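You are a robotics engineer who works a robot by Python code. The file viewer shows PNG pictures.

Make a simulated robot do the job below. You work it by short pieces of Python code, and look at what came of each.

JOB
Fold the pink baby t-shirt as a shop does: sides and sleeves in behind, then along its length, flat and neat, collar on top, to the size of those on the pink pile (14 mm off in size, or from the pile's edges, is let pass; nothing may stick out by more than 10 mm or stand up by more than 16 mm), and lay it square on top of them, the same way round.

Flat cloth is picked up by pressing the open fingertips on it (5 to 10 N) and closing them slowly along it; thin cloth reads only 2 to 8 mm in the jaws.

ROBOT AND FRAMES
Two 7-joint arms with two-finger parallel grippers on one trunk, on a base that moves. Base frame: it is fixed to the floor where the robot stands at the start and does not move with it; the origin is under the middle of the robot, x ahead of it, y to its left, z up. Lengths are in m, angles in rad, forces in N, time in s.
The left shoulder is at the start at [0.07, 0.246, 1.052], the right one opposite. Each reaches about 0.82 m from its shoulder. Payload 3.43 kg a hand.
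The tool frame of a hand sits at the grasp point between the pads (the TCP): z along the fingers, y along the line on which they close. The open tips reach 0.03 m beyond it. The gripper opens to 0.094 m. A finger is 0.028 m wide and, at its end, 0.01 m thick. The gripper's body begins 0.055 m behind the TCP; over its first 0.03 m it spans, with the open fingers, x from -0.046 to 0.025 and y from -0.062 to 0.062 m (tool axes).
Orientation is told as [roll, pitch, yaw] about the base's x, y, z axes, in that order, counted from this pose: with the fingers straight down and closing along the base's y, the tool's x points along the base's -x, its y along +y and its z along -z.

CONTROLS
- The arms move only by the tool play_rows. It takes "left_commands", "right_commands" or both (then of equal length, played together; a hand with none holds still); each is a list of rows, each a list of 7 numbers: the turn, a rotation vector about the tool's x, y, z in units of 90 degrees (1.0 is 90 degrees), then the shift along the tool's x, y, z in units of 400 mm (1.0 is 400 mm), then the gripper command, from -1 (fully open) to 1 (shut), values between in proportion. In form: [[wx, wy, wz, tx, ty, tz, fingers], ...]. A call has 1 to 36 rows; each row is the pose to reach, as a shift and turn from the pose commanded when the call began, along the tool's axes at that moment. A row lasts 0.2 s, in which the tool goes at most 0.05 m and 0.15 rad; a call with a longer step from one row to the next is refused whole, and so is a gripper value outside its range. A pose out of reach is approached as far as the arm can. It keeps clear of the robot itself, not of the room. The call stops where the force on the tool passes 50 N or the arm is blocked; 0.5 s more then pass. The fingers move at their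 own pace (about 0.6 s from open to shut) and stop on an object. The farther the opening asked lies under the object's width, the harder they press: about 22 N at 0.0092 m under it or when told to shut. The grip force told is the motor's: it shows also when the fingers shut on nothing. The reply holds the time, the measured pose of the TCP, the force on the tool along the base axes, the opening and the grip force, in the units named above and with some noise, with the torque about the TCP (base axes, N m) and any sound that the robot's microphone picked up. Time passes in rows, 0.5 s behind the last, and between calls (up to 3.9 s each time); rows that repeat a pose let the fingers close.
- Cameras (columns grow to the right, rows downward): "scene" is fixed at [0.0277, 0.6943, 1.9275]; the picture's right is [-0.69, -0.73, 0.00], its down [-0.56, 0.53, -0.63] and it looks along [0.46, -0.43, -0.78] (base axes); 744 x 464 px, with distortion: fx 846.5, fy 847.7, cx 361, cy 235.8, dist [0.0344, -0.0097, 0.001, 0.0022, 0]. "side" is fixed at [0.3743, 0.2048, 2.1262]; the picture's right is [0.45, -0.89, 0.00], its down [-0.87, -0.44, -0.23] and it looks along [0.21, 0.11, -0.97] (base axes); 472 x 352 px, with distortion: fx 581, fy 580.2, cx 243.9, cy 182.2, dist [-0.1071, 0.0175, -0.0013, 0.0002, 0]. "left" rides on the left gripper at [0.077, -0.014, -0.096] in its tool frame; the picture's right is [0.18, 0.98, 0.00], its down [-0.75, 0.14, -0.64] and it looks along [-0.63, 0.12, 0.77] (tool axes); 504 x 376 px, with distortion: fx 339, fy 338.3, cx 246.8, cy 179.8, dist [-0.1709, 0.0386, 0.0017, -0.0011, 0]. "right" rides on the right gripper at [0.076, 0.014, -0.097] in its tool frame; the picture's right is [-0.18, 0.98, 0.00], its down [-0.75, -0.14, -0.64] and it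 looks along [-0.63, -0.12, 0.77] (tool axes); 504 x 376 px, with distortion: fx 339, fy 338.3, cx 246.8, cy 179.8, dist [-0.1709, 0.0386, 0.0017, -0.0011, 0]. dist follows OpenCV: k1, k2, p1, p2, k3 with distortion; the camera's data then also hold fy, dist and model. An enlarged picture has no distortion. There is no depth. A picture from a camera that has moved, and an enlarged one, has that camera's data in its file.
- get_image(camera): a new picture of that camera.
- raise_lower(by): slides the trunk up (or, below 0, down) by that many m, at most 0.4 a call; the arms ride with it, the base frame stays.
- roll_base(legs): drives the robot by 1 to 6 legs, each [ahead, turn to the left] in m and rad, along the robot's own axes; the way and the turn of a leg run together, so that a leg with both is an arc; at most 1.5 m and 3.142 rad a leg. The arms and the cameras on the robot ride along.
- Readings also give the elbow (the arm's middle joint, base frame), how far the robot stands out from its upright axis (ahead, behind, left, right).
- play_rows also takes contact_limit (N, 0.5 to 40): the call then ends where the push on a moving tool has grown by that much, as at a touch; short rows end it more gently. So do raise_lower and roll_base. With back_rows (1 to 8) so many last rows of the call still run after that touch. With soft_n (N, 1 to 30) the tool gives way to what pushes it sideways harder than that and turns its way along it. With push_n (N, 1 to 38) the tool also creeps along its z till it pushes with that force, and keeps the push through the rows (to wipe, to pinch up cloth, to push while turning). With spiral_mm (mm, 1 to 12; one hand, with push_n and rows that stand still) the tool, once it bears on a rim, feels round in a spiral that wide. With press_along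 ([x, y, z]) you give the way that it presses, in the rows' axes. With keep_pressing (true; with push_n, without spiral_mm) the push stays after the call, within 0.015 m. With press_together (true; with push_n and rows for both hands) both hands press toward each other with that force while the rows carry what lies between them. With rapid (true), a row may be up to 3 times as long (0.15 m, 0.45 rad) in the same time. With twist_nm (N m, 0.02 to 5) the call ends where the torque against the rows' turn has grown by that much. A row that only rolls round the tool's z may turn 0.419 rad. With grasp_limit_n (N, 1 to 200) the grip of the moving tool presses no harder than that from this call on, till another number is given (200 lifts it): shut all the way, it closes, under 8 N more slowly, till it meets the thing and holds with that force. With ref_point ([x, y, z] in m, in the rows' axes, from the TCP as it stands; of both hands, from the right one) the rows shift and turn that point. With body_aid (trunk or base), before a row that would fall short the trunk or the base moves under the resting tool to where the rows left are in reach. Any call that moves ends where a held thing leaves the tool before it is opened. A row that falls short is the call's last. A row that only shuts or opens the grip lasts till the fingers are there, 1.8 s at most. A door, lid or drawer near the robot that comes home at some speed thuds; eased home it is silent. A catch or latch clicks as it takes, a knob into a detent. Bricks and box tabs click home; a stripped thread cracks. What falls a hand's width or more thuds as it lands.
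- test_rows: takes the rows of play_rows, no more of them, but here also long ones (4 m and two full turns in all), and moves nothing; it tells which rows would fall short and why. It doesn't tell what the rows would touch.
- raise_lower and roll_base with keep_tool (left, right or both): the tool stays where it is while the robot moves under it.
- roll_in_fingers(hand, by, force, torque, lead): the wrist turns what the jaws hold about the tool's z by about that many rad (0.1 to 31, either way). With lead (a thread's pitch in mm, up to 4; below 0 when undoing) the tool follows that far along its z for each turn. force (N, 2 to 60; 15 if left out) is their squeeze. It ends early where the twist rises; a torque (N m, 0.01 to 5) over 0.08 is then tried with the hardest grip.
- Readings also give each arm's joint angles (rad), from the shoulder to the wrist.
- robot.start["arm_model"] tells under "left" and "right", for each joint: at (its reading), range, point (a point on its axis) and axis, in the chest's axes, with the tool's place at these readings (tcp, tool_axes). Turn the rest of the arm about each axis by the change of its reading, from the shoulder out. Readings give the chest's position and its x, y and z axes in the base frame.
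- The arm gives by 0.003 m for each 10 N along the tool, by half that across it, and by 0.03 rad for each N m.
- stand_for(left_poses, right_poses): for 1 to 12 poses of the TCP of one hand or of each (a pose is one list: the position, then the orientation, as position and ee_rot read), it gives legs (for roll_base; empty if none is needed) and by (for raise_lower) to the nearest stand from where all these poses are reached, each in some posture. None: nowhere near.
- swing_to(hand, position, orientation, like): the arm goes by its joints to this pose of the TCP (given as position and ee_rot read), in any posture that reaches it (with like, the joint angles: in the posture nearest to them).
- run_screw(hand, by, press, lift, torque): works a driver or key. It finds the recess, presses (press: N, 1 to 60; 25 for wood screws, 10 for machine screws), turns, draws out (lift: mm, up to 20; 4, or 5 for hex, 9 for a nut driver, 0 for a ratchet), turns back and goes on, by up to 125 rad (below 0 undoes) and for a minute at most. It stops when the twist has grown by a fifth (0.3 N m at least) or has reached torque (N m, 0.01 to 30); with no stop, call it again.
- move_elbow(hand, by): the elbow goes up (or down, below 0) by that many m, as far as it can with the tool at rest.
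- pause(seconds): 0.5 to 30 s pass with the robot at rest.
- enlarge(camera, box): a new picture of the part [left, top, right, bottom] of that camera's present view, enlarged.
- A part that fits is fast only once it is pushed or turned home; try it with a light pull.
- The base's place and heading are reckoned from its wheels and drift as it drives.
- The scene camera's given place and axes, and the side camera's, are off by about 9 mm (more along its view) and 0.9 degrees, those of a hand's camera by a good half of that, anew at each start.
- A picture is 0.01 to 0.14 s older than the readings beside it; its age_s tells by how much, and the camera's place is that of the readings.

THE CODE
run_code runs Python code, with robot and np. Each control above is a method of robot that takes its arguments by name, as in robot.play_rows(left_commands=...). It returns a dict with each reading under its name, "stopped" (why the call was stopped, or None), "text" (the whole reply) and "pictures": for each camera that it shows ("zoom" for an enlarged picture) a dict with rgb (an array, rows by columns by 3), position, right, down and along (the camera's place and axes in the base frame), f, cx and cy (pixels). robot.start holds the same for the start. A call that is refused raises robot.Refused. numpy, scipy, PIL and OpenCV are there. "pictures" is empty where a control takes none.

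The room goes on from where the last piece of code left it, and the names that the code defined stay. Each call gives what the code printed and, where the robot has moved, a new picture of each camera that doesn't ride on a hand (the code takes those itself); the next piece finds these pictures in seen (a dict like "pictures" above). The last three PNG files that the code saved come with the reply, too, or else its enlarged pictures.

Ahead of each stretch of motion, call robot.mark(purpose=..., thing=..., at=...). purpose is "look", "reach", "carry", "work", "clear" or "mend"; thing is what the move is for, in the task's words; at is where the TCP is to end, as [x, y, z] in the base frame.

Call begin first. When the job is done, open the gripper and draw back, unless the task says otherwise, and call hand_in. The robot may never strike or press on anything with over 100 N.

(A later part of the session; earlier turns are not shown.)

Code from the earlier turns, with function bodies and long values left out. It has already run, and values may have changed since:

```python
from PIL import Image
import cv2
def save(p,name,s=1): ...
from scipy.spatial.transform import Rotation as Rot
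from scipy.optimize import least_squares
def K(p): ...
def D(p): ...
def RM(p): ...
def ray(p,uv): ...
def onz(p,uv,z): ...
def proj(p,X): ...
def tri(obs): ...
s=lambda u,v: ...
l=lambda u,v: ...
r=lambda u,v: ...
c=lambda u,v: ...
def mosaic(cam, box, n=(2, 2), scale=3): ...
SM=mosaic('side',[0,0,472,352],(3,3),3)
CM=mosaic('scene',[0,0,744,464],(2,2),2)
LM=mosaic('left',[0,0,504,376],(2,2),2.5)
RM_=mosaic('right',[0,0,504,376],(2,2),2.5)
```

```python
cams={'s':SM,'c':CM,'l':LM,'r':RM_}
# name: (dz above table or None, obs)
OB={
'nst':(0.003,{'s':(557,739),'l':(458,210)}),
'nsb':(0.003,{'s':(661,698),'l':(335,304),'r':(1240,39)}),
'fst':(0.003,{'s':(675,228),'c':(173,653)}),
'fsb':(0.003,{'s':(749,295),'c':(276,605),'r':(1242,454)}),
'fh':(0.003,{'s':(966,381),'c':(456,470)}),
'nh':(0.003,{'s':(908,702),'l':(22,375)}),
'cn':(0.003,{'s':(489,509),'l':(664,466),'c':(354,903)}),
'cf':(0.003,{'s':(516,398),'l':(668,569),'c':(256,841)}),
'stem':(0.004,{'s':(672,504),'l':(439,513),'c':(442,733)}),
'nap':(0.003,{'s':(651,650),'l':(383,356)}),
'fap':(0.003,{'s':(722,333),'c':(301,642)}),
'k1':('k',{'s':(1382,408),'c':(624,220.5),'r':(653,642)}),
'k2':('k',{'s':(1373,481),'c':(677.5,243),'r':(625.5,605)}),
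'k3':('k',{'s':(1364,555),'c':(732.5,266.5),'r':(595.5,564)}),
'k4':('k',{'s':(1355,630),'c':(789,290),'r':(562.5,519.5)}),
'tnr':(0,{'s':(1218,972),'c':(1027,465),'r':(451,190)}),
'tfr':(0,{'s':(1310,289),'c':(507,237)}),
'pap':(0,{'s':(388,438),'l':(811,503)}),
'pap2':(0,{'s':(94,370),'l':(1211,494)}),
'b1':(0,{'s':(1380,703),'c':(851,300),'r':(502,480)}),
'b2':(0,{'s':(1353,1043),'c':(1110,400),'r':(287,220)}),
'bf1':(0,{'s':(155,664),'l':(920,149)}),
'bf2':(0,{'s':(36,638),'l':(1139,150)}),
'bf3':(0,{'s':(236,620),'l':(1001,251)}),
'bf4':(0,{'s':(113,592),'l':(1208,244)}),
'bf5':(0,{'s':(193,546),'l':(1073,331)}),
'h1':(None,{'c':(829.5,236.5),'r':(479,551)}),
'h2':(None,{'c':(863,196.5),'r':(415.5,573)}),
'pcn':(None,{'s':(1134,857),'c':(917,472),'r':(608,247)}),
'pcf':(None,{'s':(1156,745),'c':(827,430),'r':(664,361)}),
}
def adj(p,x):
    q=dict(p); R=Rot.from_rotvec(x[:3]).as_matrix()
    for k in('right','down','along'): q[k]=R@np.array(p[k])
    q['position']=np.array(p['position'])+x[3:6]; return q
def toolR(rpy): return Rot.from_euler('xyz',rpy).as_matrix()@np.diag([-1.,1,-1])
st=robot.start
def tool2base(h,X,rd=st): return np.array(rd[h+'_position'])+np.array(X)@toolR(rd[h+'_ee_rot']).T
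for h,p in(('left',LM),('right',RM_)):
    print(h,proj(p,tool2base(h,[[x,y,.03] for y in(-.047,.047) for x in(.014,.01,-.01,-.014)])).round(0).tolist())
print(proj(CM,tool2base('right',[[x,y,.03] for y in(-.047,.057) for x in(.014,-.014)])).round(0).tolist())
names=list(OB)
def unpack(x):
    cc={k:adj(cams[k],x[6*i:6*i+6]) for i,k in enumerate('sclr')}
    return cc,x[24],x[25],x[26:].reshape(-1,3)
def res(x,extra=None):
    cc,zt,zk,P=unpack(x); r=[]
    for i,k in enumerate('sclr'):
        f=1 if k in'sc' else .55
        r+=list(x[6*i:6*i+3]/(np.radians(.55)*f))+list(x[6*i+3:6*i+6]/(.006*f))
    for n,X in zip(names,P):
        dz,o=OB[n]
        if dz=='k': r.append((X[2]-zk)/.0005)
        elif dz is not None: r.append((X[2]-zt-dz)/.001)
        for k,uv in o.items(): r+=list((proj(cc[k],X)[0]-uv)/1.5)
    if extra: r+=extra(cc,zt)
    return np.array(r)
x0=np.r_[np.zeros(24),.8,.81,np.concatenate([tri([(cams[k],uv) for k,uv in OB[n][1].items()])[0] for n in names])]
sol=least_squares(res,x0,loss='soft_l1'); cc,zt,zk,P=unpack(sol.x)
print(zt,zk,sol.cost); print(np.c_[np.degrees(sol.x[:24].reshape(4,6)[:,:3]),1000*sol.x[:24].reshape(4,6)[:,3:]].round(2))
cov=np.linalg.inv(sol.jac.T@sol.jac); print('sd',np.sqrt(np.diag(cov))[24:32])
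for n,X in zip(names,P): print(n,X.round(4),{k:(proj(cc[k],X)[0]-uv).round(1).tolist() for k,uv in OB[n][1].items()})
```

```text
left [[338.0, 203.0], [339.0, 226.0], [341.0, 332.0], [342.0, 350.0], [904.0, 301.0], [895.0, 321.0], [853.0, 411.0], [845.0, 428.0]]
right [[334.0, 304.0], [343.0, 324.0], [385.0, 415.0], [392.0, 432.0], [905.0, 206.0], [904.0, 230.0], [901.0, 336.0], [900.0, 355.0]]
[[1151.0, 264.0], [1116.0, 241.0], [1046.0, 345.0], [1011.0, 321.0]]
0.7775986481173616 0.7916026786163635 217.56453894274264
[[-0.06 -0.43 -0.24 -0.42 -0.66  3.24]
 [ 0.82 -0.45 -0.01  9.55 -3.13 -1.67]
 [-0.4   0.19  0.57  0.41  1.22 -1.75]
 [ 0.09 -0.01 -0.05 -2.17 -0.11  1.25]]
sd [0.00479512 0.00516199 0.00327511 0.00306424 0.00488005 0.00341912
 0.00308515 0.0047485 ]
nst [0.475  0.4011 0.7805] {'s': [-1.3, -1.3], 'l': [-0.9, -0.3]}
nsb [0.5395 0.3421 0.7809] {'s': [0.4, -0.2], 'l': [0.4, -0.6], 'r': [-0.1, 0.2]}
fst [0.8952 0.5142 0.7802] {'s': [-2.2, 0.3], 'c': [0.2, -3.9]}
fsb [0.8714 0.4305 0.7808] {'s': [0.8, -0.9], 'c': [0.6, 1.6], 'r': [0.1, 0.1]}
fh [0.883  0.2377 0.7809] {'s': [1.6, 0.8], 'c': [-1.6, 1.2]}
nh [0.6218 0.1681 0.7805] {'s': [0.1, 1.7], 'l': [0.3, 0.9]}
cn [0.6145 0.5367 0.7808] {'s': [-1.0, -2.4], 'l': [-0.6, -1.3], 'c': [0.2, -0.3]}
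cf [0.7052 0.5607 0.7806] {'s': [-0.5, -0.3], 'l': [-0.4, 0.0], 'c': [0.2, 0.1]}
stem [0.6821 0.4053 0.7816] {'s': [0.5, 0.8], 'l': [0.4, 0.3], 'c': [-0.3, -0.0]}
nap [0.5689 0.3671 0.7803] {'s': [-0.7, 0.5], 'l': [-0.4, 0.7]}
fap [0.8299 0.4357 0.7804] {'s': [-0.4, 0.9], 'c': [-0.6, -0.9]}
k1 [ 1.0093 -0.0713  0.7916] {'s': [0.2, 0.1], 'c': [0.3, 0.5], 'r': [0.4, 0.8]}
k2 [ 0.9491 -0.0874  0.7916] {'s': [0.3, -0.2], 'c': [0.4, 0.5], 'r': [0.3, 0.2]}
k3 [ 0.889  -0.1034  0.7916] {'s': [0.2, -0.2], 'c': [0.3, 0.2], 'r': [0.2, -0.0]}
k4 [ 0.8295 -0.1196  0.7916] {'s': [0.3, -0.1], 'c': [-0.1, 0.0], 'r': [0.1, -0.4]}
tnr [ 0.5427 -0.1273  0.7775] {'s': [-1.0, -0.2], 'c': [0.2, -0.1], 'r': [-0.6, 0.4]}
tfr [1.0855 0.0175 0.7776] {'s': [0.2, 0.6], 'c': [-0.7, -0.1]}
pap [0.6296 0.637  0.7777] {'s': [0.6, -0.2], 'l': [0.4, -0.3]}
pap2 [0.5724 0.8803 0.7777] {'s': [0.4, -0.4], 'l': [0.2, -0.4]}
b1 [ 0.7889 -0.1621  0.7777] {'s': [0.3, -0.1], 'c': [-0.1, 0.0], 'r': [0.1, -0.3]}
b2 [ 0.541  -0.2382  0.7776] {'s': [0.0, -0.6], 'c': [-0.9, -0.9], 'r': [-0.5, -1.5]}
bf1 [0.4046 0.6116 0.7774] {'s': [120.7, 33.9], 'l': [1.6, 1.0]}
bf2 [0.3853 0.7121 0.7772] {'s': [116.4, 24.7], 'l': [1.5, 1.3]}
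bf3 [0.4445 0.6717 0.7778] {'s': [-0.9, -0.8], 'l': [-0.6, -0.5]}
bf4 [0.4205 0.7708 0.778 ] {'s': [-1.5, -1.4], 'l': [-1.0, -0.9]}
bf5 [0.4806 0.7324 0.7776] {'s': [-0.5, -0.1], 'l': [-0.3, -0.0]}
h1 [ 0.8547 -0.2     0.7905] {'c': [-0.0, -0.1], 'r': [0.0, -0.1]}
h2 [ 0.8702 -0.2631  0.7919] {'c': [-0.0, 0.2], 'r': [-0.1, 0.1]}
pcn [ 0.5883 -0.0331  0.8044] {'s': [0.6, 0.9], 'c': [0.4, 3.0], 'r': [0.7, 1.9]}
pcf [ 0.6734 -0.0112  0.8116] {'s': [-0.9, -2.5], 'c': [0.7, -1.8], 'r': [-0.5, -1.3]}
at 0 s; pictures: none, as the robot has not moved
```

```python
for n in('bf1','bf2'): OB.pop(n)
names=list(OB)
def extra(cc,zt):
    r=[]
    T=[[.013,-.048,.03],[-.013,-.048,.03],[.013,.048,.03],[-.013,.048,.03]]
    r+=list(((proj(cc['l'],tool2base('left',T))-[[325,208],[327,350],[908,318],[850,438]])/6).ravel())
    r+=list(((proj(cc['r'],tool2base('right',T))-[[334,323],[391,440],[895,229],[891,370]])/6).ravel())
    r+=list(((proj(cc['c'],tool2base('right',[[.013,.055,.03],[-.013,.055,.03],[.013,-.048,.03]]))-[[1083,345],[1046,323],[1187,261]])/4).ravel())
    return r
x0=np.r_[np.zeros(24),.78,.79,np.concatenate([tri([(cams[k],uv) for k,uv in OB[n][1].items()])[0] for n in names])]
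sol=least_squares(res,x0,loss='soft_l1',kwargs={'extra':extra}); cc,zt,zk,P=unpack(sol.x)
print(zt,zk,sol.cost); print(np.c_[np.degrees(sol.x[:24].reshape(4,6)[:,:3]),1000*sol.x[:24].reshape(4,6)[:,3:]].round(2))
print(np.round(extra(cc,zt),1))
PT=dict(zip(names,P))
for n in names[:11]+['tnr','tfr','pcn','pcf']: print(n,PT[n].round(4))
CAL={'side':sol.x[0:6].copy(),'scene':sol.x[6:12].copy()}
HC={}
for h,i in(('left',12),('right',18)):
    R=toolR(st[h+'_ee_rot']); HC[h]=np.r_[R.T@sol.x[i:i+3],R.T@sol.x[i+3:i+6]]
TH=np.radians(15); EU=np.array([np.cos(TH),np.sin(TH),0]); EV=np.array([-np.sin(TH),np.cos(TH),0]); EZ=np.array([0,0,1.])
def B(u,v,z): return np.multiply.outer(u,EU)+np.multiply.outer(v,EV)+np.multiply.outer(z,EZ)
def UV(X): X=np.array(X); return np.stack([X@EU,X@EV,X[...,2]],-1)
def top(p,z,ur=(.46,1.08),vr=(-.30,.48),ppm=1800,grid=.05,name=None):
    # picture: up = +u (away), left = +v
    H=int((ur[1]-ur[0])*ppm);W=int((vr[1]-vr[0])*ppm)
    jj,ii=np.meshgrid(np.arange(W),np.arange(H)); X=B(ur[1]-ii/ppm,vr[1]-jj/ppm,np.full((H,W),z)).reshape(-1,3)
    c=(X-np.array(p['position']))@RM(p).T; x=c[:,0]/c[:,2];y=c[:,1]/c[:,2];k=D(p);r2=x*x+y*y
    d=1+k[0]*r2+k[1]*r2*r2; xx=x*d+2*k[2]*x*y+k[3]*(r2+2*x*x); yy=y*d+k[2]*(r2+2*y*y)+2*k[3]*x*y
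    mu=np.where(c[:,2]>0,xx*p['f']+p['cx'],-9).reshape(H,W).astype(np.float32); mv=(yy*p.get('fy',p['f'])+p['cy']).reshape(H,W).astype(np.float32)
    im=cv2.remap(np.ascontiguousarray(p['rgb']).astype(np.uint8),mu,mv,cv2.INTER_CUBIC)
    if grid:
        o=im.copy()
        for u in np.arange(np.ceil(ur[0]/grid)*grid,ur[1],grid):
            i=int(round((ur[1]-u)*ppm)); cv2.line(o,(0,i),(W,i),(0,255,255),1); cv2.putText(im,'%.2f'%u,(2,i-2),0,.45,(255,255,0),1);cv2.putText(o,'%.2f'%u,(2,i-2),0,.45,(255,255,0),1)
        for v in np.arange(np.ceil(vr[0]/grid)*grid,vr[1],grid):
            j=int(round((vr[1]-v)*ppm)); cv2.line(o,(j,0),(j,H),(0,255,255),1); cv2.putText(im,'%.2f'%v,(j+2,12),0,.45,(255,255,0),1);cv2.putText(o,'%.2f'%v,(j+2,12),0,.45,(255,255,0),1)
        im=cv2.addWeighted(im,.7,o,.3,0)
    if name: Image.fromarray(im).save(name)
    return im
for n in names[:11]+['tnr','tfr','pcn','pcf']: print(n,UV(PT[n]).round(4))
top(cc['s'],zt+.003,name='t.png');
top(cc['s'],zt+.028,ur=(.5,.75),vr=(-.24,.03),ppm=3600,grid=.02,name='t2.png');
top(cc['r'],zt+.028,ur=(.5,.75),vr=(-.24,.03),ppm=3600,grid=.02,name='t3.png');
```

```text
0.7797273234414942 0.7938180748504761 24.39439072145158
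[[-4.000e-02 -3.400e-01 -3.000e-01  1.630e+00  8.800e-01  3.520e+00]
 [ 7.900e-01 -2.100e-01 -9.000e-02  1.565e+01 -9.400e-01  9.700e-01]
 [-2.200e-01 -1.000e-02  7.300e-01 -7.000e-02  8.000e-02 -2.310e+00]
 [ 1.400e-01 -1.600e-01 -6.000e-02 -3.970e+00  1.370e+00  1.470e+00]]
[ 0.1  0.4  0.2 -0.1 -0.2  0.  -0.  -0.4 -0.3  0.4 -0.9 -0.2  0.3 -0.
  0.4 -1.4 -0.7 -0.5  0.2 -0.6 -0.8 -0.3]
nst [0.4749 0.4021 0.7827]
nsb [0.539  0.3435 0.783 ]
fst [0.8944 0.515  0.7823]
fsb [0.8704 0.4318 0.783 ]
fh [0.8818 0.2392 0.783 ]
nh [0.6217 0.1704 0.7824]
cn [0.6145 0.5376 0.7829]
cf [0.705  0.5617 0.7827]
stem [0.6817 0.4066 0.7837]
nap [0.5687 0.3684 0.7824]
fap [0.8291 0.4368 0.7826]
tnr [ 0.5419 -0.125   0.7797]
tfr [1.0834 0.0193 0.7797]
pcn [ 0.5878 -0.0312  0.8052]
pcf [ 0.6727 -0.0093  0.8133]
nst [0.5628 0.2655 0.7827]
nsb [0.6096 0.1923 0.783 ]
fst [0.9972 0.266  0.7823]
fsb [0.9525 0.1918 0.783 ]
fh [0.9137 0.0028 0.783 ]
nh [0.6446 0.0037 0.7824]
cn [0.7327 0.3603 0.7829]
cf [0.8263 0.3601 0.7827]
stem [0.7637 0.2163 0.7837]
nap [0.6446 0.2087 0.7824]
fap [0.9139 0.2073 0.7826]
tnr [ 0.4911 -0.261   0.7797]
tfr [ 1.0514 -0.2617  0.7797]
pcn [ 0.5597 -0.1823  0.8052]
pcf [ 0.6474 -0.1831  0.8133]
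at 0 s; pictures: t.png, t2.png, t3.png
```

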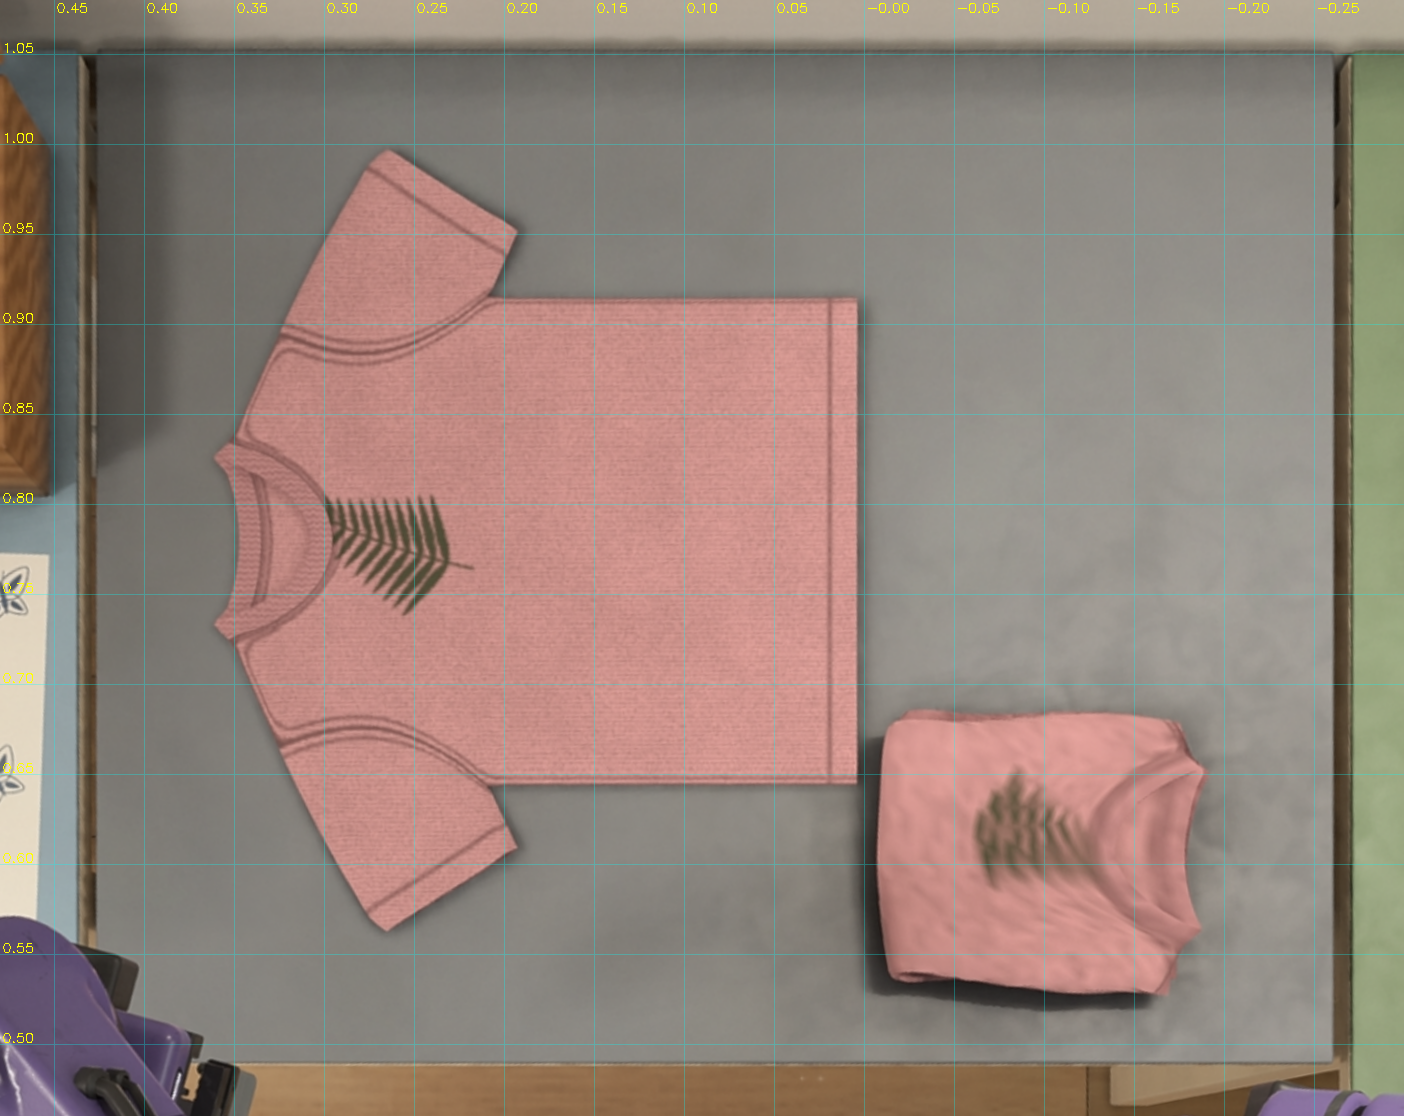

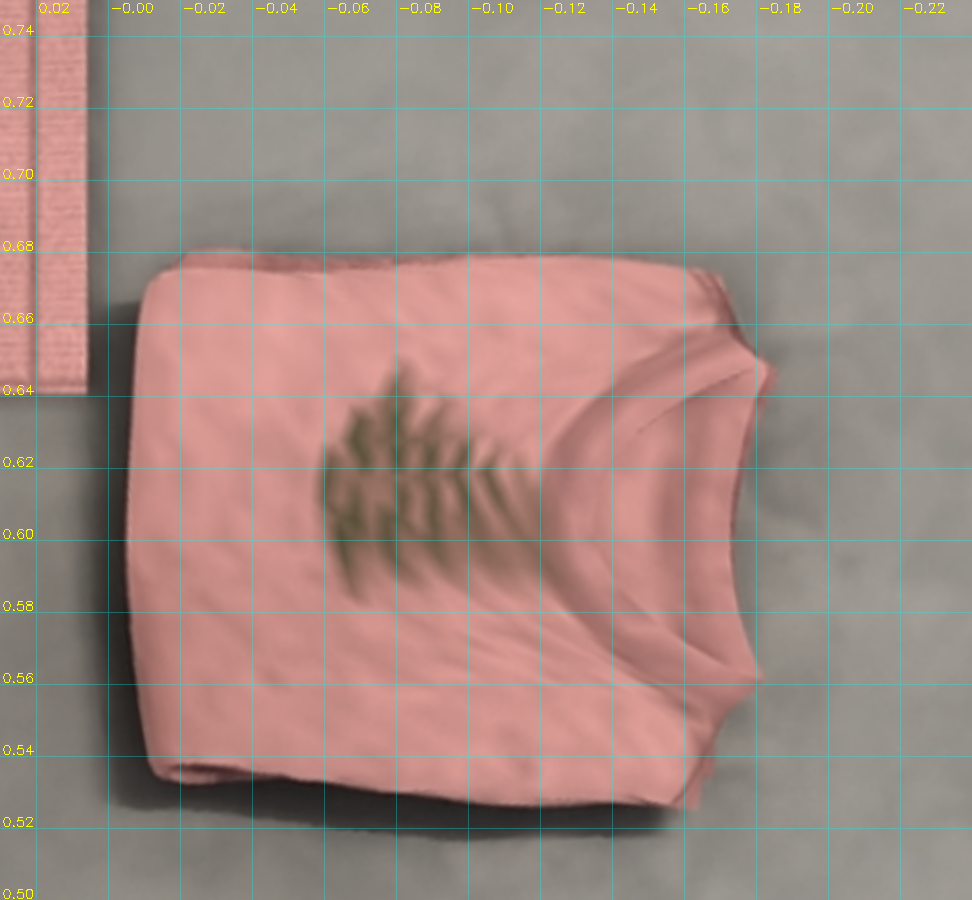

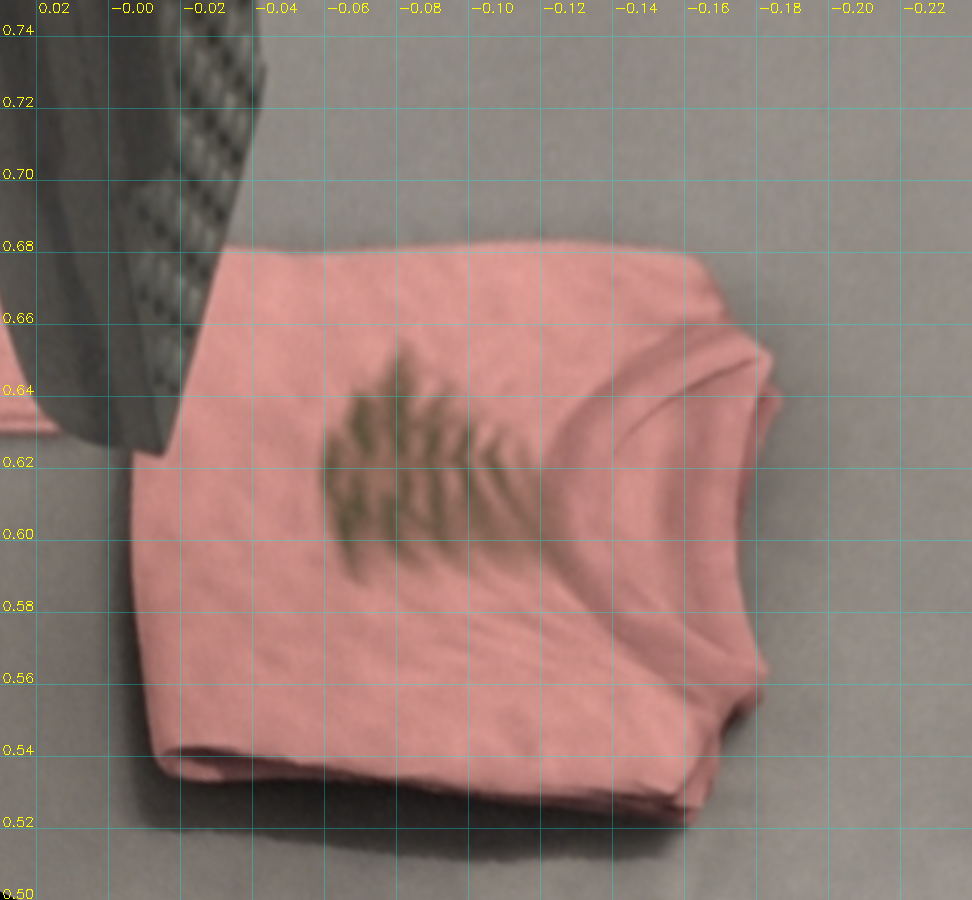

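```python
import time,os
print(os.cpu_count())
AM=robot.start['arm_model']
def fk(h,q):
    m=AM[h]; R=np.eye(3); t=np.zeros(3); pts=[];axs=[]
    for a,p,q0,qi in zip(m['axis'],m['point'],m['at'],q):
        a=np.array(a)/np.linalg.norm(a);p=np.array(p)
        pts.append(R@p+t);axs.append(R@a)
        d=qi-q0;Kx=np.array([[0,-a[2],a[1]],[a[2],0,-a[0]],[-a[1],a[0],0]]);Ri=np.eye(3)+np.sin(d)*Kx+(1-np.cos(d))*Kx@Kx
        t=R@(p-Ri@p)+t;R=R@Ri
    return R@np.array(m['tcp'])+t,R@np.array(m['tool_axes']).T,np.array(pts),np.array(axs)
for h in AM:
    p,R,pts,ax=fk(h,np.zeros(7));print(h,p.round(3),R.round(2).tolist(),pts.round(3).tolist())
    m=np.array(AM[h]['point']);print(np.linalg.norm(m[3]-m[1]),np.linalg.norm(m[5]-m[3]),np.linalg.norm(np.array(AM[h]['tcp'])-m[5]))
ZT=0.780
def ori(yaw_t,lean_u=0,lean_v=0):
    # yaw in table axes (deg); lean_u>0: fingers point to +u ; lean_v>0: fingers point to +v
    Rt=Rot.from_euler('z',TH).as_matrix()
    return Rt@Rot.from_euler('x',lean_v,degrees=True).as_matrix()@Rot.from_euler('y',-lean_u,degrees=True).as_matrix()@toolR([0,0,np.radians(yaw_t)])
def rpy(R): return Rot.from_matrix(R@np.diag([-1.,1,-1])).as_euler('xyz')
def pose(X,R): return [float(a) for a in np.r_[X,rpy(R)]]
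for yl,yr in((-90,90),(90,-90),(90,90),(-90,-90)):
    r=robot.stand_for(left_poses=[pose(B(.857,.318,ZT+.03),ori(yl))],right_poses=[pose(B(.857,.02,ZT+.03),ori(yr))])
    print(yl,yr,r['text'])
# box corners
for uv in[(372,358),(437,141),(40,297),(396,395)]: print([UV(onz(cc['s'],[uv],z)).round(3) for z in(.78,.86,.9)])
print(UV(tri([(cc['s'],(372,358)),(cc['l'],(806,541))])[0]),UV(tri([(cc['s'],(396,395)),(cc['l'],(806,541))])[0]))
```

```text
2
left [ 0.07   0.246 -0.814] [[-1.0, 0.0, 0.0], [0.0, 1.0, 0.0], [-0.0, 0.0, -1.0]] [[0.07, 0.177, 0.0], [0.07, 0.246, 0.0], [0.07, 0.246, -0.087], [0.04, 0.246, -0.289], [0.07, 0.246, -0.396], [0.07, 0.246, -0.624], [0.07, 0.246, -0.679]]
0.29105693601080873 0.3357675684160101 0.1900001315789018
right [ 0.07  -0.246 -0.814] [[-1.0, -0.0, 0.0], [-0.0, 1.0, 0.0], [-0.0, 0.0, -1.0]] [[0.07, -0.177, 0.0], [0.07, -0.246, 0.0], [0.07, -0.246, -0.087], [0.04, -0.246, -0.289], [0.07, -0.246, -0.397], [0.07, -0.246, -0.624], [0.07, -0.246, -0.679]]
0.2910719670459524 0.3357887133302726 0.19000076315636213
-90 90 legs: [[0.0, 0.541], [0.4373, 0.0], [0.0, -0.541]]
by: 0.0
90 -90 legs: [[0.0, 0.541], [0.4373, 0.0], [0.0, -0.541]]
by: 0.0
90 90 legs: [[0.0, 0.541], [0.4373, 0.0], [0.0, -0.541]]
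by: 0.0
-90 -90 legs: [[0.0, 0.541], [0.4373, 0.0], [0.0, -0.541]]
by: 0.0
[array([[0.837, 0.484, 0.78 ]]), array([[0.812, 0.461, 0.86 ]]), array([[0.799, 0.45 , 0.9  ]])]
[array([[1.036, 0.478, 0.78 ]]), array([[0.999, 0.456, 0.86 ]]), array([[0.981, 0.445, 0.9  ]])]
[array([[0.833, 0.765, 0.78 ]]), array([[0.808, 0.725, 0.86 ]]), array([[0.796, 0.706, 0.9  ]])]
[array([[0.81 , 0.456, 0.78 ]]), array([[0.786, 0.435, 0.86 ]]), array([[0.775, 0.425, 0.9  ]])]
[0.84367788 0.47557072 0.75080933] [0.81011376 0.45486832 0.77807043]
at 0 s; pictures: scene, side
```

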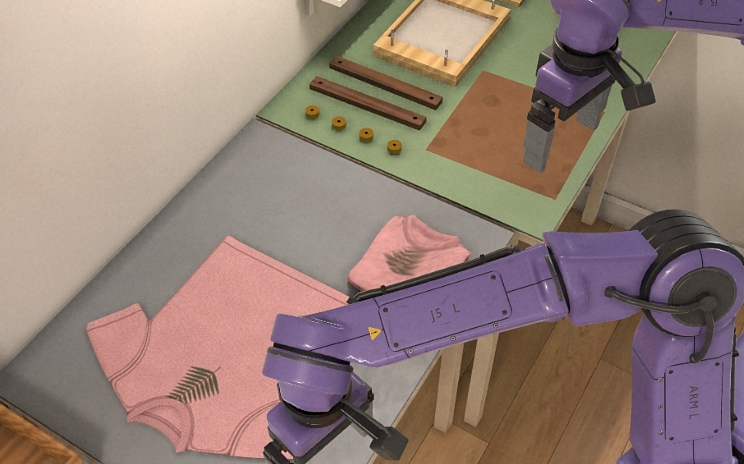

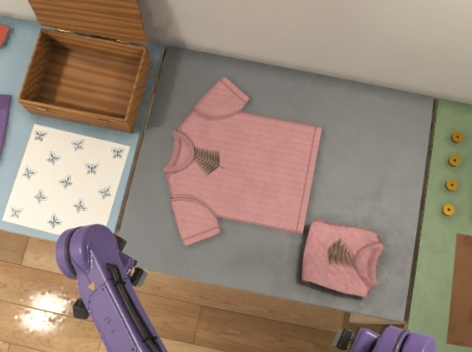

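```python
from scipy.spatial.transform import Slerp
LAST=dict(robot.start)
def cur(h): return np.array(LAST[h+'_position']),toolR(LAST[h+'_ee_rot'])
def gcmd(w): return float(np.clip(1-2*w/0.094,-1,1))
def mkrows(P0,R0,path):
    return [[float(a) for a in np.r_[Rot.from_matrix(R0.T@R).as_rotvec()/(np.pi/2),R0.T@(np.array(X)-P0)/.4,gcmd(w)]] for X,R,w in path]
def tip2tcp(T,R): return np.array(T)-R[:,2]*.03
def hypo(stand):
    # maps a pose for a robot standing at (u,v,heading in table axes deg,chest z) to the present robot
    u,v,hd,z=stand; Rs=Rot.from_euler('z',TH+np.radians(hd)).as_matrix(); os_=B(u,v,z)
    Rc=np.array(LAST['chest axes']).T; oc=np.array(LAST['chest position'])
    return lambda X,R:(oc+Rc@Rs.T@(X-os_),Rc@Rs.T@R)
def test(paths,stand=None):
    kw={}
    for h,path in paths.items():
        if stand: f=hypo(stand); path=[(*f(X,R),w) for X,R,w in path]
        kw[h+'_commands']=mkrows(*cur(h),path)
    try: return robot.test_rows(**kw)['text']
    except robot.Refused as e: return 'REFUSED '+str(e)
def ik(h,X,R,q0,swiv=None):
    lo,hi=np.array(AM[h]['range']).T
    def f(q):
        p,Rq,pts,_=fk(h,q); return np.r_[(p-X)*10,Rot.from_matrix(R.T@Rq).as_rotvec(),(q-q0)*.003]
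    s=least_squares(f,np.clip(q0,lo+1e-3,hi-1e-3),bounds=(lo,hi)); return s.x,np.linalg.norm(s.fun[:6])
def P_(u,v,z,yaw,lu=0,lv=0,w=.04):
    R=ori(yaw,lu,lv); return (tip2tcp(B(u,v,ZT+z),R),R,w)
for yl,yr in((-90,-90),(90,-90)):
  for z in(1.05,1.15):
    seq=[(.857,.1,0),(.857,.002,0),(.85,.15,15),(.86,.31,35),(.72,.16,40),(.62,.04,45),(.575,.01,50)]
    pl=[P_(.7,.35,.2,yl/2)]+[P_(u,.318,zz,yl,lu) for u,zz,lu in seq]; pr=[P_(.7,0,.2,yr/2)]+[P_(u,.02,zz,yr,lu) for u,zz,lu in seq]
    print(yl,yr,z,test({'left':pl,'right':pr},(.2,.17,0,z)),'\n')
```

```text
-90 -90 1.05 left hand would fall short: row 7, 8 (row 7: joint 4 at its end (1 is at the shoulder); short by 0.05 m and 0.017 rad; the last pose is in reach with the trunk moved by 0.1 m; with body_aid the robot looks for a place from which the rows are in reach)
right hand would fall short: row 7, 8 (row 7: joint 4 at its end (1 is at the shoulder); short by 0.051 m and 0.017 rad; the last pose is in reach with the trunk moved by 0.1 m; with body_aid the robot looks for a place from which the rows are in reach) 

-90 -90 1.15 every row is in reach 

90 -90 1.05 left hand would fall short: row 6, 7, 8 (row 6: joint 1, 7 at its end (1 is at the shoulder); short by 0.012 m and 0.017 rad; the last pose is in reach with the trunk moved by 0.1 m; with body_aid the robot looks for a place from which the rows are in reach)
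right hand would fall short: row 7, 8 (row 7: joint 4 at its end (1 is at the shoulder); short by 0.051 m and 0.017 rad; the last pose is in reach with the trunk moved by 0.1 m; with body_aid the robot looks for a place from which the rows are in reach) 

90 -90 1.15 every row is in reach
at 0 s; pictures: scene, side
```

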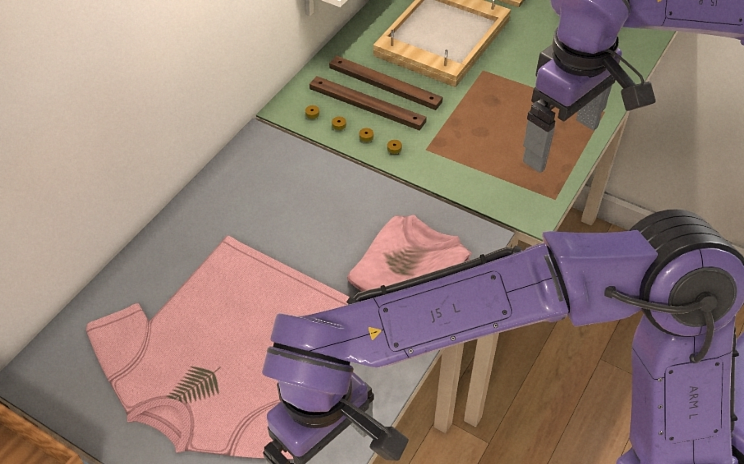

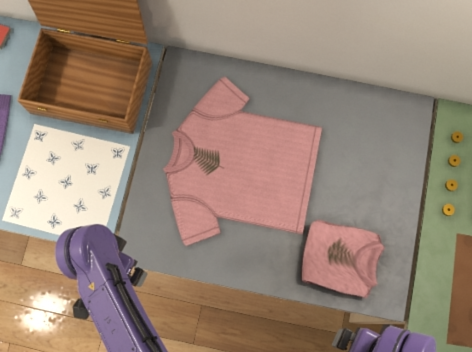

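```python
def s3(un,uf,seq,far,splay=8,yaws=(0,180)):
    d={}
    for h in('left','right'):
        isfar=(h==far); u=uf if isfar else un; yaw=yaws[1] if isfar else yaws[0]; lu=-splay if isfar else splay
        y0=-90
        yy=yaw if yaw!=180 else -180
        v0=seq[0][0]
        d[h]=[P_(.65,.35 if h=='left' else 0,.15,-45),P_(.65,.35 if h=='left' else 0,.15,-90),P_(u,v0+(.15 if h=='left' else -.15),.12,(yy-90)/2,lu),P_(u,v0,.06,yy,lu,seq[0][2])]+[P_(u,v,z,yy,lu,lv,0) for v,z,lv in seq]
    return d
seq3=[(.05,.005,8),(.08,.08,0),(.2,.13,-15),(.3,.08,-30),(.35,.02,-40)]
seq4=[(.21,.005,40),(.2,.12,20),(.05,.24,0),(-.17,.24,0),(-.1,.13,-20),(-.02,.05,-45)]
for nm,seq in(('3',seq3),('4',seq4)):
  for far in('left','right'):
    for hd in(0,-25 if far=='left' else 25):
        print(nm,far,hd,test(s3(.575,.685,seq,far),(.2,.17,hd,1.15)),'\n')
```

```text
3 left 0 left hand would fall short: row 7, 8 (row 7: the arm would meet the robot's body; short by 0.011 m and 0.506 rad; another posture of the arm reaches the last pose; with body_aid the robot looks for a place from which the rows are in reach)
right hand would fall short: row 8, 9 (row 8: the arm would meet the robot's body; short by 0.029 m and 0.07 rad; no clear posture reaches the last pose from here; with body_aid the robot looks for a place from which the rows are in reach) 

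3 left -25 right hand would fall short: row 7, 8, 9 (row 7: the arm would meet the robot's body; short by 0.011 m and 0.017 rad; no clear posture reaches the last pose from here; with body_aid the robot looks for a place from which the rows are in reach) 

3 right 0 left hand would fall short: row 3 (row 3: the arm would meet the robot's body; short by 0.035 m and 0.175 rad; another posture of the arm reaches the last pose; with body_aid the robot looks for a place from which the rows are in reach)
right hand would fall short: row 6, 7, 8, 9 (row 6: joint 7 at its end (1 is at the shoulder); short by 0.035 m and 2.618 rad; no clear posture reaches the last pose from here; with body_aid the robot looks for a place from which the rows are in reach) 

3 right 25 left hand would fall short: row 1, 2, 3, 4, 5, 6, 7, 8, 9 (row 1: the arm would meet the robot's body; short by 0.458 m and 1.03 rad; another posture of the arm reaches the last pose; with body_aid the robot looks for a place from which the rows are in reach)
right hand would fall short: row 4, 5, 6, 7, 8, 9 (row 4: joint 3, 7 at its end (1 is at the shoulder); short by 0.074 m and 2.583 rad; the last pose is in reach with the trunk moved by -0.1 m; with body_aid the robot looks for a place from which the rows are in reach) 

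4 left 0 left hand would fall short: row 4, 8, 9 (row 4: the arm would meet the robot's body; short by 0.011 m and 0.07 rad; another posture of the arm reaches the last pose; with body_aid the robot looks for a place from which the rows are in reach) 

4 left -25 left hand would fall short: row 8 (row 8: the arm would meet the robot's body; short by 0.032 m and 0.0 rad; another posture of the arm reaches the last pose; with body_aid the robot looks for a place from which the rows are in reach) 

4 right 0 left hand would fall short: row 4, 8, 9 (row 4: the arm would meet the robot's body; short by 0.007 m and 0.035 rad; another posture of the arm reaches the last pose; with body_aid the robot looks for a place from which the rows are in reach)
right hand would fall short: row 7, 8, 9, 10 (row 7: joint 7 at its end (1 is at the shoulder); short by 0.085 m and 2.862 rad; another posture of the arm reaches the last pose; with body_aid the robot looks for a place from which the rows are in reach) 

4 right 25 left hand would fall short: row 1, 2, 3, 4, 5, 6, 7, 8, 9, 10 (row 1: the arm would meet the robot's body; short by 0.458 m and 1.03 rad; another posture of the arm reaches the last pose; with body_aid the robot looks for a place from which the rows are in reach)
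at 0 s; pictures: scene, side
```

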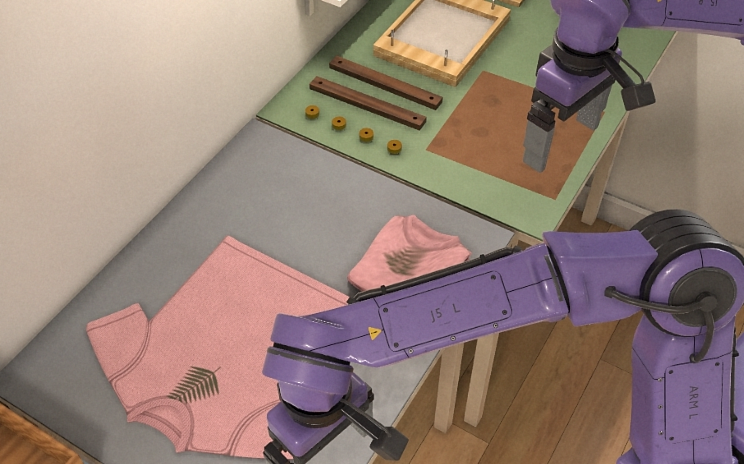

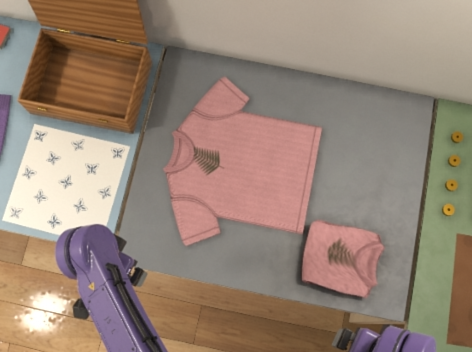

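```python
import re
def short(t):
    if 'every row' in t: return 'OK'
    return ' | '.join(re.sub(r'; (the last pose|another|no clear|with body).*','',l).replace(' hand would fall short','').replace('(1 is at the shoulder)','') for l in t.split('\n') if l.strip())
t0=time.time()
for sep in(0,.08,.10,.11,.12,.14):
  for sp in(0,10,20):
    pl=[P_(.65,.35,.15,-45),P_(.65,.3,.1,-90),P_(.65,.17+sep/2,.05,-90,0,-sp)]
    pr=[P_(.65,-.05,.15,-45),P_(.65,-.05,.1,-150),P_(.65,-.05,.1,-270)]
    pl=pl[:2]+[pl[1]]+pl[2:]; pr=pr+[P_(.65,.17-sep/2,.05,-270,0,sp)]
    print(sep,sp,short(test({'left':pl,'right':pr},(.2,.17,0,1.15))))
print(time.time()-t0)
```

```text
0 0 right: row 3, 4 (row 3: joint 7 at its end ; short by 0.0 m and 1.082 rad
0 10 right: row 3, 4 (row 3: joint 7 at its end ; short by 0.0 m and 1.082 rad
0 20 right: row 3, 4 (row 3: joint 7 at its end ; short by 0.0 m and 1.082 rad
0.08 0 right: row 3, 4 (row 3: joint 7 at its end ; short by 0.0 m and 1.082 rad
0.08 10 right: row 3, 4 (row 3: joint 7 at its end ; short by 0.0 m and 1.082 rad
0.08 20 right: row 3, 4 (row 3: joint 7 at its end ; short by 0.0 m and 1.082 rad
0.1 0 right: row 3, 4 (row 3: joint 7 at its end ; short by 0.0 m and 1.082 rad
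0.1 10 right: row 3, 4 (row 3: joint 7 at its end ; short by 0.0 m and 1.082 rad
0.1 20 right: row 3, 4 (row 3: joint 7 at its end ; short by 0.0 m and 1.082 rad
0.11 0 right: row 3, 4 (row 3: joint 7 at its end ; short by 0.0 m and 1.082 rad
0.11 10 right: row 3, 4 (row 3: joint 7 at its end ; short by 0.0 m and 1.082 rad
0.11 20 right: row 3, 4 (row 3: joint 7 at its end ; short by 0.0 m and 1.082 rad
0.12 0 right: row 3, 4 (row 3: joint 7 at its end ; short by 0.0 m and 1.082 rad
0.12 10 right: row 3, 4 (row 3: joint 7 at its end ; short by 0.0 m and 1.082 rad
0.12 20 right: row 3, 4 (row 3: joint 7 at its end ; short by 0.0 m and 1.082 rad
0.14 0 right: row 3, 4 (row 3: joint 7 at its end ; short by 0.0 m and 1.082 rad
0.14 10 right: row 3, 4 (row 3: joint 7 at its end ; short by 0.0 m and 1.082 rad
0.14 20 right: row 3, 4 (row 3: joint 7 at its end ; short by 0.0 m and 1.082 rad
7.357396364212036
at 0 s; pictures: scene, side
```

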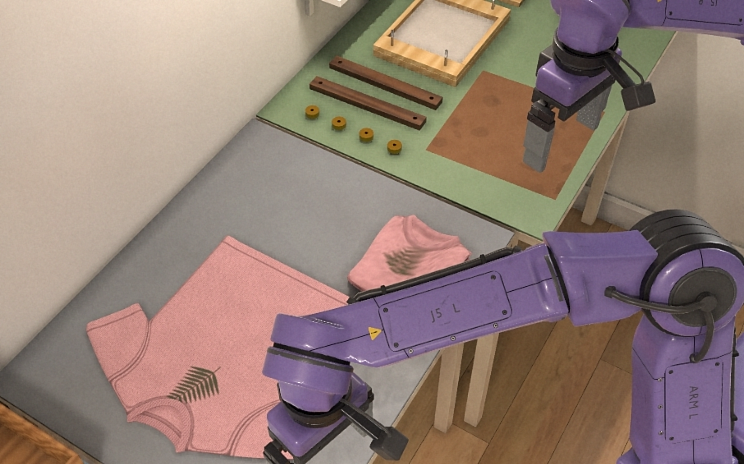

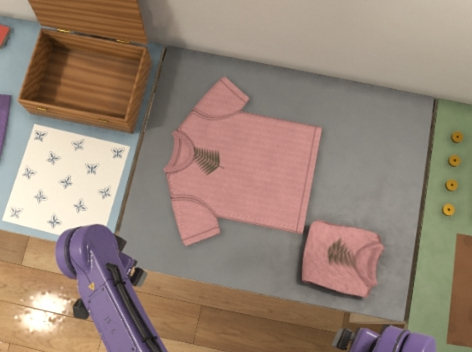

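```python
def mkrows(P0,R0,path):
    rows=[];prev=np.zeros(3)
    for X,R,w in path:
        rv=Rot.from_matrix(R0.T@R).as_rotvec(); n=np.linalg.norm(rv)
        if n>1e-6:
            cand=[rv,rv*(1-2*np.pi/n)]; rv=min(cand,key=lambda a:np.linalg.norm(a-prev))
        prev=rv; rows.append([float(a) for a in np.r_[rv/(np.pi/2),R0.T@(np.array(X)-P0)/.4,gcmd(w)]])
    return rows
PR,RR=cur('right'); tipR=PR+RR[:,2]*.03
for w in(.094,.03):
 for sp in(0,10,20,30):
  out=[]
  for sep in(.06,.08,.09,.10,.11,.12,.13,.14):
    R=Rot.from_euler('y',sp,degrees=True).as_matrix()@toolR([0,0,np.pi])
    pl=[(np.array([.45,.35,1.15]),toolR([0,0,np.pi/2]),w),(np.array([.56,.2,1.2]),R,w),(tip2tcp(tipR+[.16,0,0],R),R,w),(tip2tcp(tipR+[sep,0,0],R),R,w)]
    out.append((sep,short(test({'left':pl}))[:75]))
  print(w,sp,[o for o in out if o[1]!='OK'][-1:],[o[0] for o in out if o[1]=='OK'])
```

```text
0.094 0 [(0.14, "left: row 2, 3, 4 (row 2: the arm would meet the robot's body; short by 0.0")] []
0.094 10 [(0.14, 'left: row 2, 3, 4 (row 2: joint 7 at its end ; short by 0.08 m and 0.663 ra')] []
0.094 20 [(0.14, 'left: row 2, 3, 4 (row 2: joint 7 at its end ; short by 0.09 m and 0.768 ra')] []
0.094 30 [(0.14, 'left: row 2, 3, 4 (row 2: joint 7 at its end ; short by 0.099 m and 0.873 r')] []
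0.03 0 [(0.14, "left: row 2, 3, 4 (row 2: the arm would meet the robot's body; short by 0.0")] []
0.03 10 [(0.14, 'left: row 2, 3, 4 (row 2: joint 7 at its end ; short by 0.08 m and 0.663 ra')] []
0.03 20 [(0.14, 'left: row 2, 3, 4 (row 2: joint 7 at its end ; short by 0.09 m and 0.768 ra')] []
0.03 30 [(0.14, 'left: row 2, 3, 4 (row 2: joint 7 at its end ; short by 0.099 m and 0.873 r')] []
at 0 s; pictures: scene, side
```

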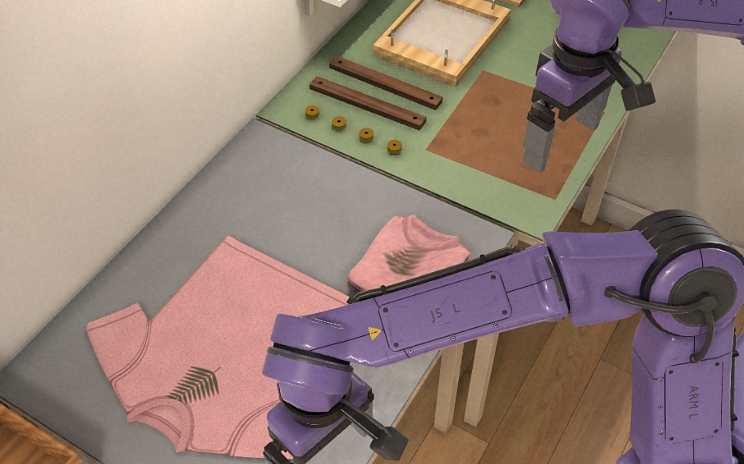

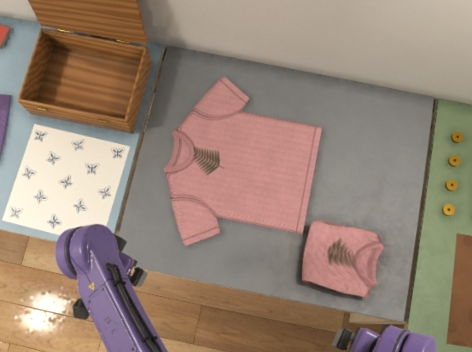

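```python
def jac(h,q):
    p,R,pts,ax=fk(h,q); return p,R,pts,np.r_[np.cross(ax,p-pts).T,ax.T]
def track(h,q,X,R,it=30):
    q=np.array(q,float)
    for i in range(it):
        p,Rq,pts,J=jac(h,q); e=np.r_[X-p,Rot.from_matrix(R@Rq.T).as_rotvec()]
        if np.linalg.norm(e)<1e-5: break
        dq=J.T@np.linalg.solve(J@J.T+1e-4*np.eye(6),e); q+=dq*min(1,.3/np.abs(dq).max())
    return q,np.linalg.norm(e)
def chest(stand):
    u,v,hd,z=stand; Rs=Rot.from_euler('z',TH+np.radians(hd)).as_matrix(); o=B(u,v,z)
    return lambda X,R:(Rs.T@(X-o),Rs.T@R)
def follow(h,path,stand,q=None,n=8,verbose=True):
    q=np.array(LAST[h+'_joint angles']) if q is None else q; f=chest(stand); out=[]
    for X,R,w in path:
        X,R=f(X,R); p0,R0,_,_=fk(h,q); rv=Rot.from_matrix(R0.T@R).as_rotvec()
        for s_ in np.linspace(0,1,n+1)[1:]: q,e=track(h,q,p0+(X-p0)*s_,R0@Rot.from_rotvec(rv*s_).as_matrix())
        out.append(q.copy())
        if verbose: print(h,q.round(2),'elbow',fk(h,q)[2][3].round(2),round(e,4))
    return out
for h,v in(('left',.318),('right',.02)):
    follow(h,[P_(.7,v,.1,y) for y in(0,-90,-180,-270)],(.2,.17,0,1.15));print()
for sp in(0,10,20,30):
  out=[]
  for sep in(.06,.08,.09,.10,.11,.12,.13,.14,.16):
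    w=.04;R=Rot.from_euler('y',sp,degrees=True).as_matrix()@toolR([0,0,np.pi])
    pl=[(np.array([.45,.35,1.15]),toolR([0,0,-np.pi/2]),w),(np.array([.56,.2,1.2]),R,w),(tip2tcp(tipR+[.17,0,0],R),R,w),(tip2tcp(tipR+[sep,0,0],R),R,w)]
    out.append((sep,short(test({'left':pl}))[:95]))
  print(w,sp,[o for o in out if o[1]!='OK'][-1:],[o[0] for o in out if o[1]=='OK'])
```

```text
left [ 2.39 -0.76 -0.3   1.76  1.31 -1.09 -0.15] elbow [0.24 0.05 0.14] 0.0
left [ 2.42 -0.65 -0.19  1.76  1.13 -0.99 -1.67] elbow [0.25 0.08 0.16] 0.0
left [ 2.45 -0.46 -0.04  1.76  0.81 -0.85 -3.1 ] elbow [0.26 0.12 0.18] 0.0
left [ 2.44 -0.19  0.14  1.76  0.29 -0.76 -4.35] elbow [0.28 0.19 0.2 ] 0.0

right [ 1.74  0.7   1.23  1.76  1.19  1.58 -2.58] elbow [ 0.31 -0.41  0.03] 0.0
right [ 1.62  0.73  1.37  1.76  1.07  1.68 -1.05] elbow [ 0.31 -0.42  0.01] 0.0
right [1.48 0.74 1.55 1.76 0.92 1.81 0.46] elbow [ 0.3  -0.42 -0.02] 0.0
right [1.3  0.73 1.76 1.76 0.73 1.97 1.94] elbow [ 0.3  -0.42 -0.06] 0.0

0.04 0 [(0.16, 'left: row 3, 4 (row 3: the arm is stretched; short by 0.097 m and 0.0 rad')] []
0.04 10 [(0.16, 'left: row 2, 3, 4 (row 2: joint 6 at its end ; short by 0.006 m and 0.035 rad')] []
0.04 20 [(0.16, 'left: row 2, 3, 4 (row 2: joint 6 at its end ; short by 0.051 m and 0.419 rad')] []
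0.04 30 [(0.16, 'left: row 2, 3, 4 (row 2: joint 6 at its end ; short by 0.08 m and 0.698 rad')] []
at 0 s; pictures: scene, side
```

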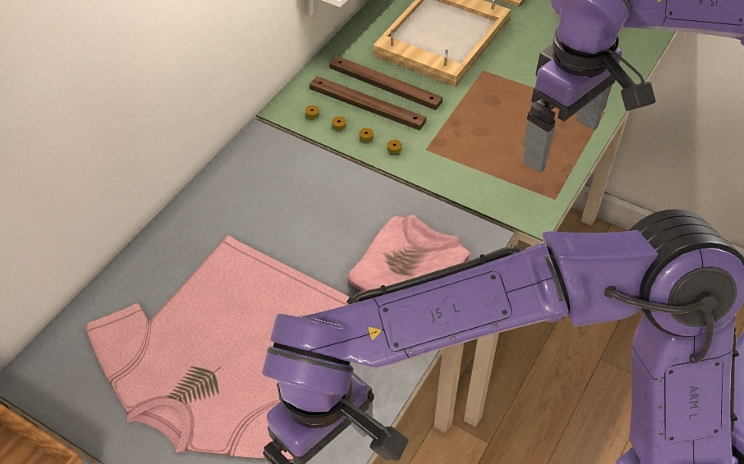

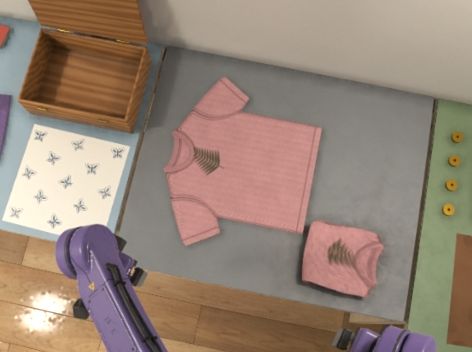

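```python
for ang in(90,60,30):
 d=np.array([np.cos(np.radians(ang)),np.sin(np.radians(ang)),0])
 for sp in(0,10,20):
  out=[]
  for sep in(.08,.09,.10,.11,.12,.13,.14,.15,.16,.18):
    w=.04;Rz=Rot.from_euler('z',ang,degrees=True).as_matrix();R=Rz@Rot.from_euler('y',sp,degrees=True).as_matrix()@toolR([0,0,np.pi])
    pl=[(np.array([.40,.35,1.15]),toolR([0,0,-np.pi/3]),w),(tip2tcp(tipR+[0,.22,0],R),R,w),(tip2tcp(tipR+d*.18,R),R,w),(tip2tcp(tipR+d*sep,R),R,w)]
    out.append((sep,short(test({'left':pl}))[:95]))
  print(ang,sp,[o for o in out if o[1]!='OK'][-1:],[o[0] for o in out if o[1]=='OK'])
```

```text
90 0 [(0.18, "left: row 1, 2, 3, 4 (row 1: the arm would meet the robot's body; short by 0.06 m and 0.454 rad")] []
90 10 [(0.18, "left: row 1, 2, 3, 4 (row 1: the arm would meet the robot's body; short by 0.06 m and 0.454 rad")] []
90 20 [(0.18, "left: row 1, 2, 3, 4 (row 1: the arm would meet the robot's body; short by 0.06 m and 0.454 rad")] []
60 0 [(0.18, "left: row 1, 2, 3, 4 (row 1: the arm would meet the robot's body; short by 0.06 m and 0.454 rad")] []
60 10 [(0.18, "left: row 1, 2, 3, 4 (row 1: the arm would meet the robot's body; short by 0.06 m and 0.454 rad")] []
60 20 [(0.18, "left: row 1, 2, 3, 4 (row 1: the arm would meet the robot's body; short by 0.06 m and 0.454 rad")] []
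30 0 [(0.18, "left: row 1, 2, 3, 4 (row 1: the arm would meet the robot's body; short by 0.06 m and 0.454 rad")] []
30 10 [(0.18, "left: row 1, 2, 3, 4 (row 1: the arm would meet the robot's body; short by 0.06 m and 0.454 rad")] []
30 20 [(0.18, "left: row 1, 2, 3, 4 (row 1: the arm would meet the robot's body; short by 0.06 m and 0.454 rad")] []
at 0 s; pictures: scene, side
```

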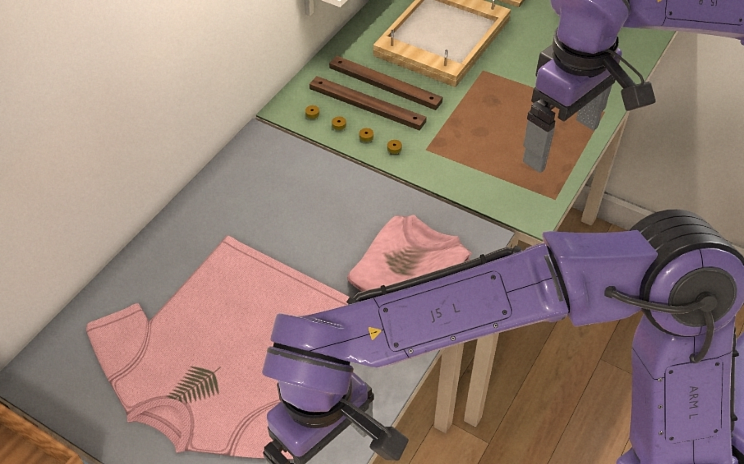

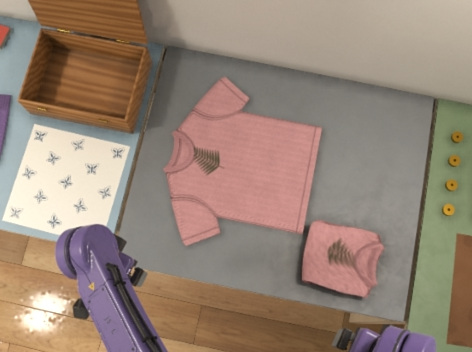

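```python
def overlay(p,rd,name):
    im=np.ascontiguousarray(p['rgb']).copy(); Rc=np.array(rd['chest axes']).T; oc=np.array(rd['chest position'])
    for h in('left','right'):
        t,R,pts,ax=fk(h,rd[h+'_joint angles']); W=pts[5]
        for a,b,col in[(pts[1],pts[3],(255,255,0)),(pts[3],pts[4],(255,255,0)),(pts[4],W,(255,255,0)),(W,t,(0,255,0)),(W,W+ax[5]*.1,(255,0,0)),(W,W-ax[5]*.1,(0,0,255))]:
            uv=proj(p,np.array([a,b])@Rc.T+oc).astype(int); cv2.line(im,tuple(uv[0]),tuple(uv[1]),col,2)
        X=Rc@W+oc; d=(X-p['position'])@p['along']; cv2.circle(im,tuple(proj(p,X)[0].astype(int)),int(p['f']*.05/d),(255,255,255),1)
    Image.fromarray(im).save(name)
overlay(cc['c'],st,'o1.png');overlay(cc['s'],st,'o2.png')
```

```text
at 0 s; pictures: o1.png, o2.png
```

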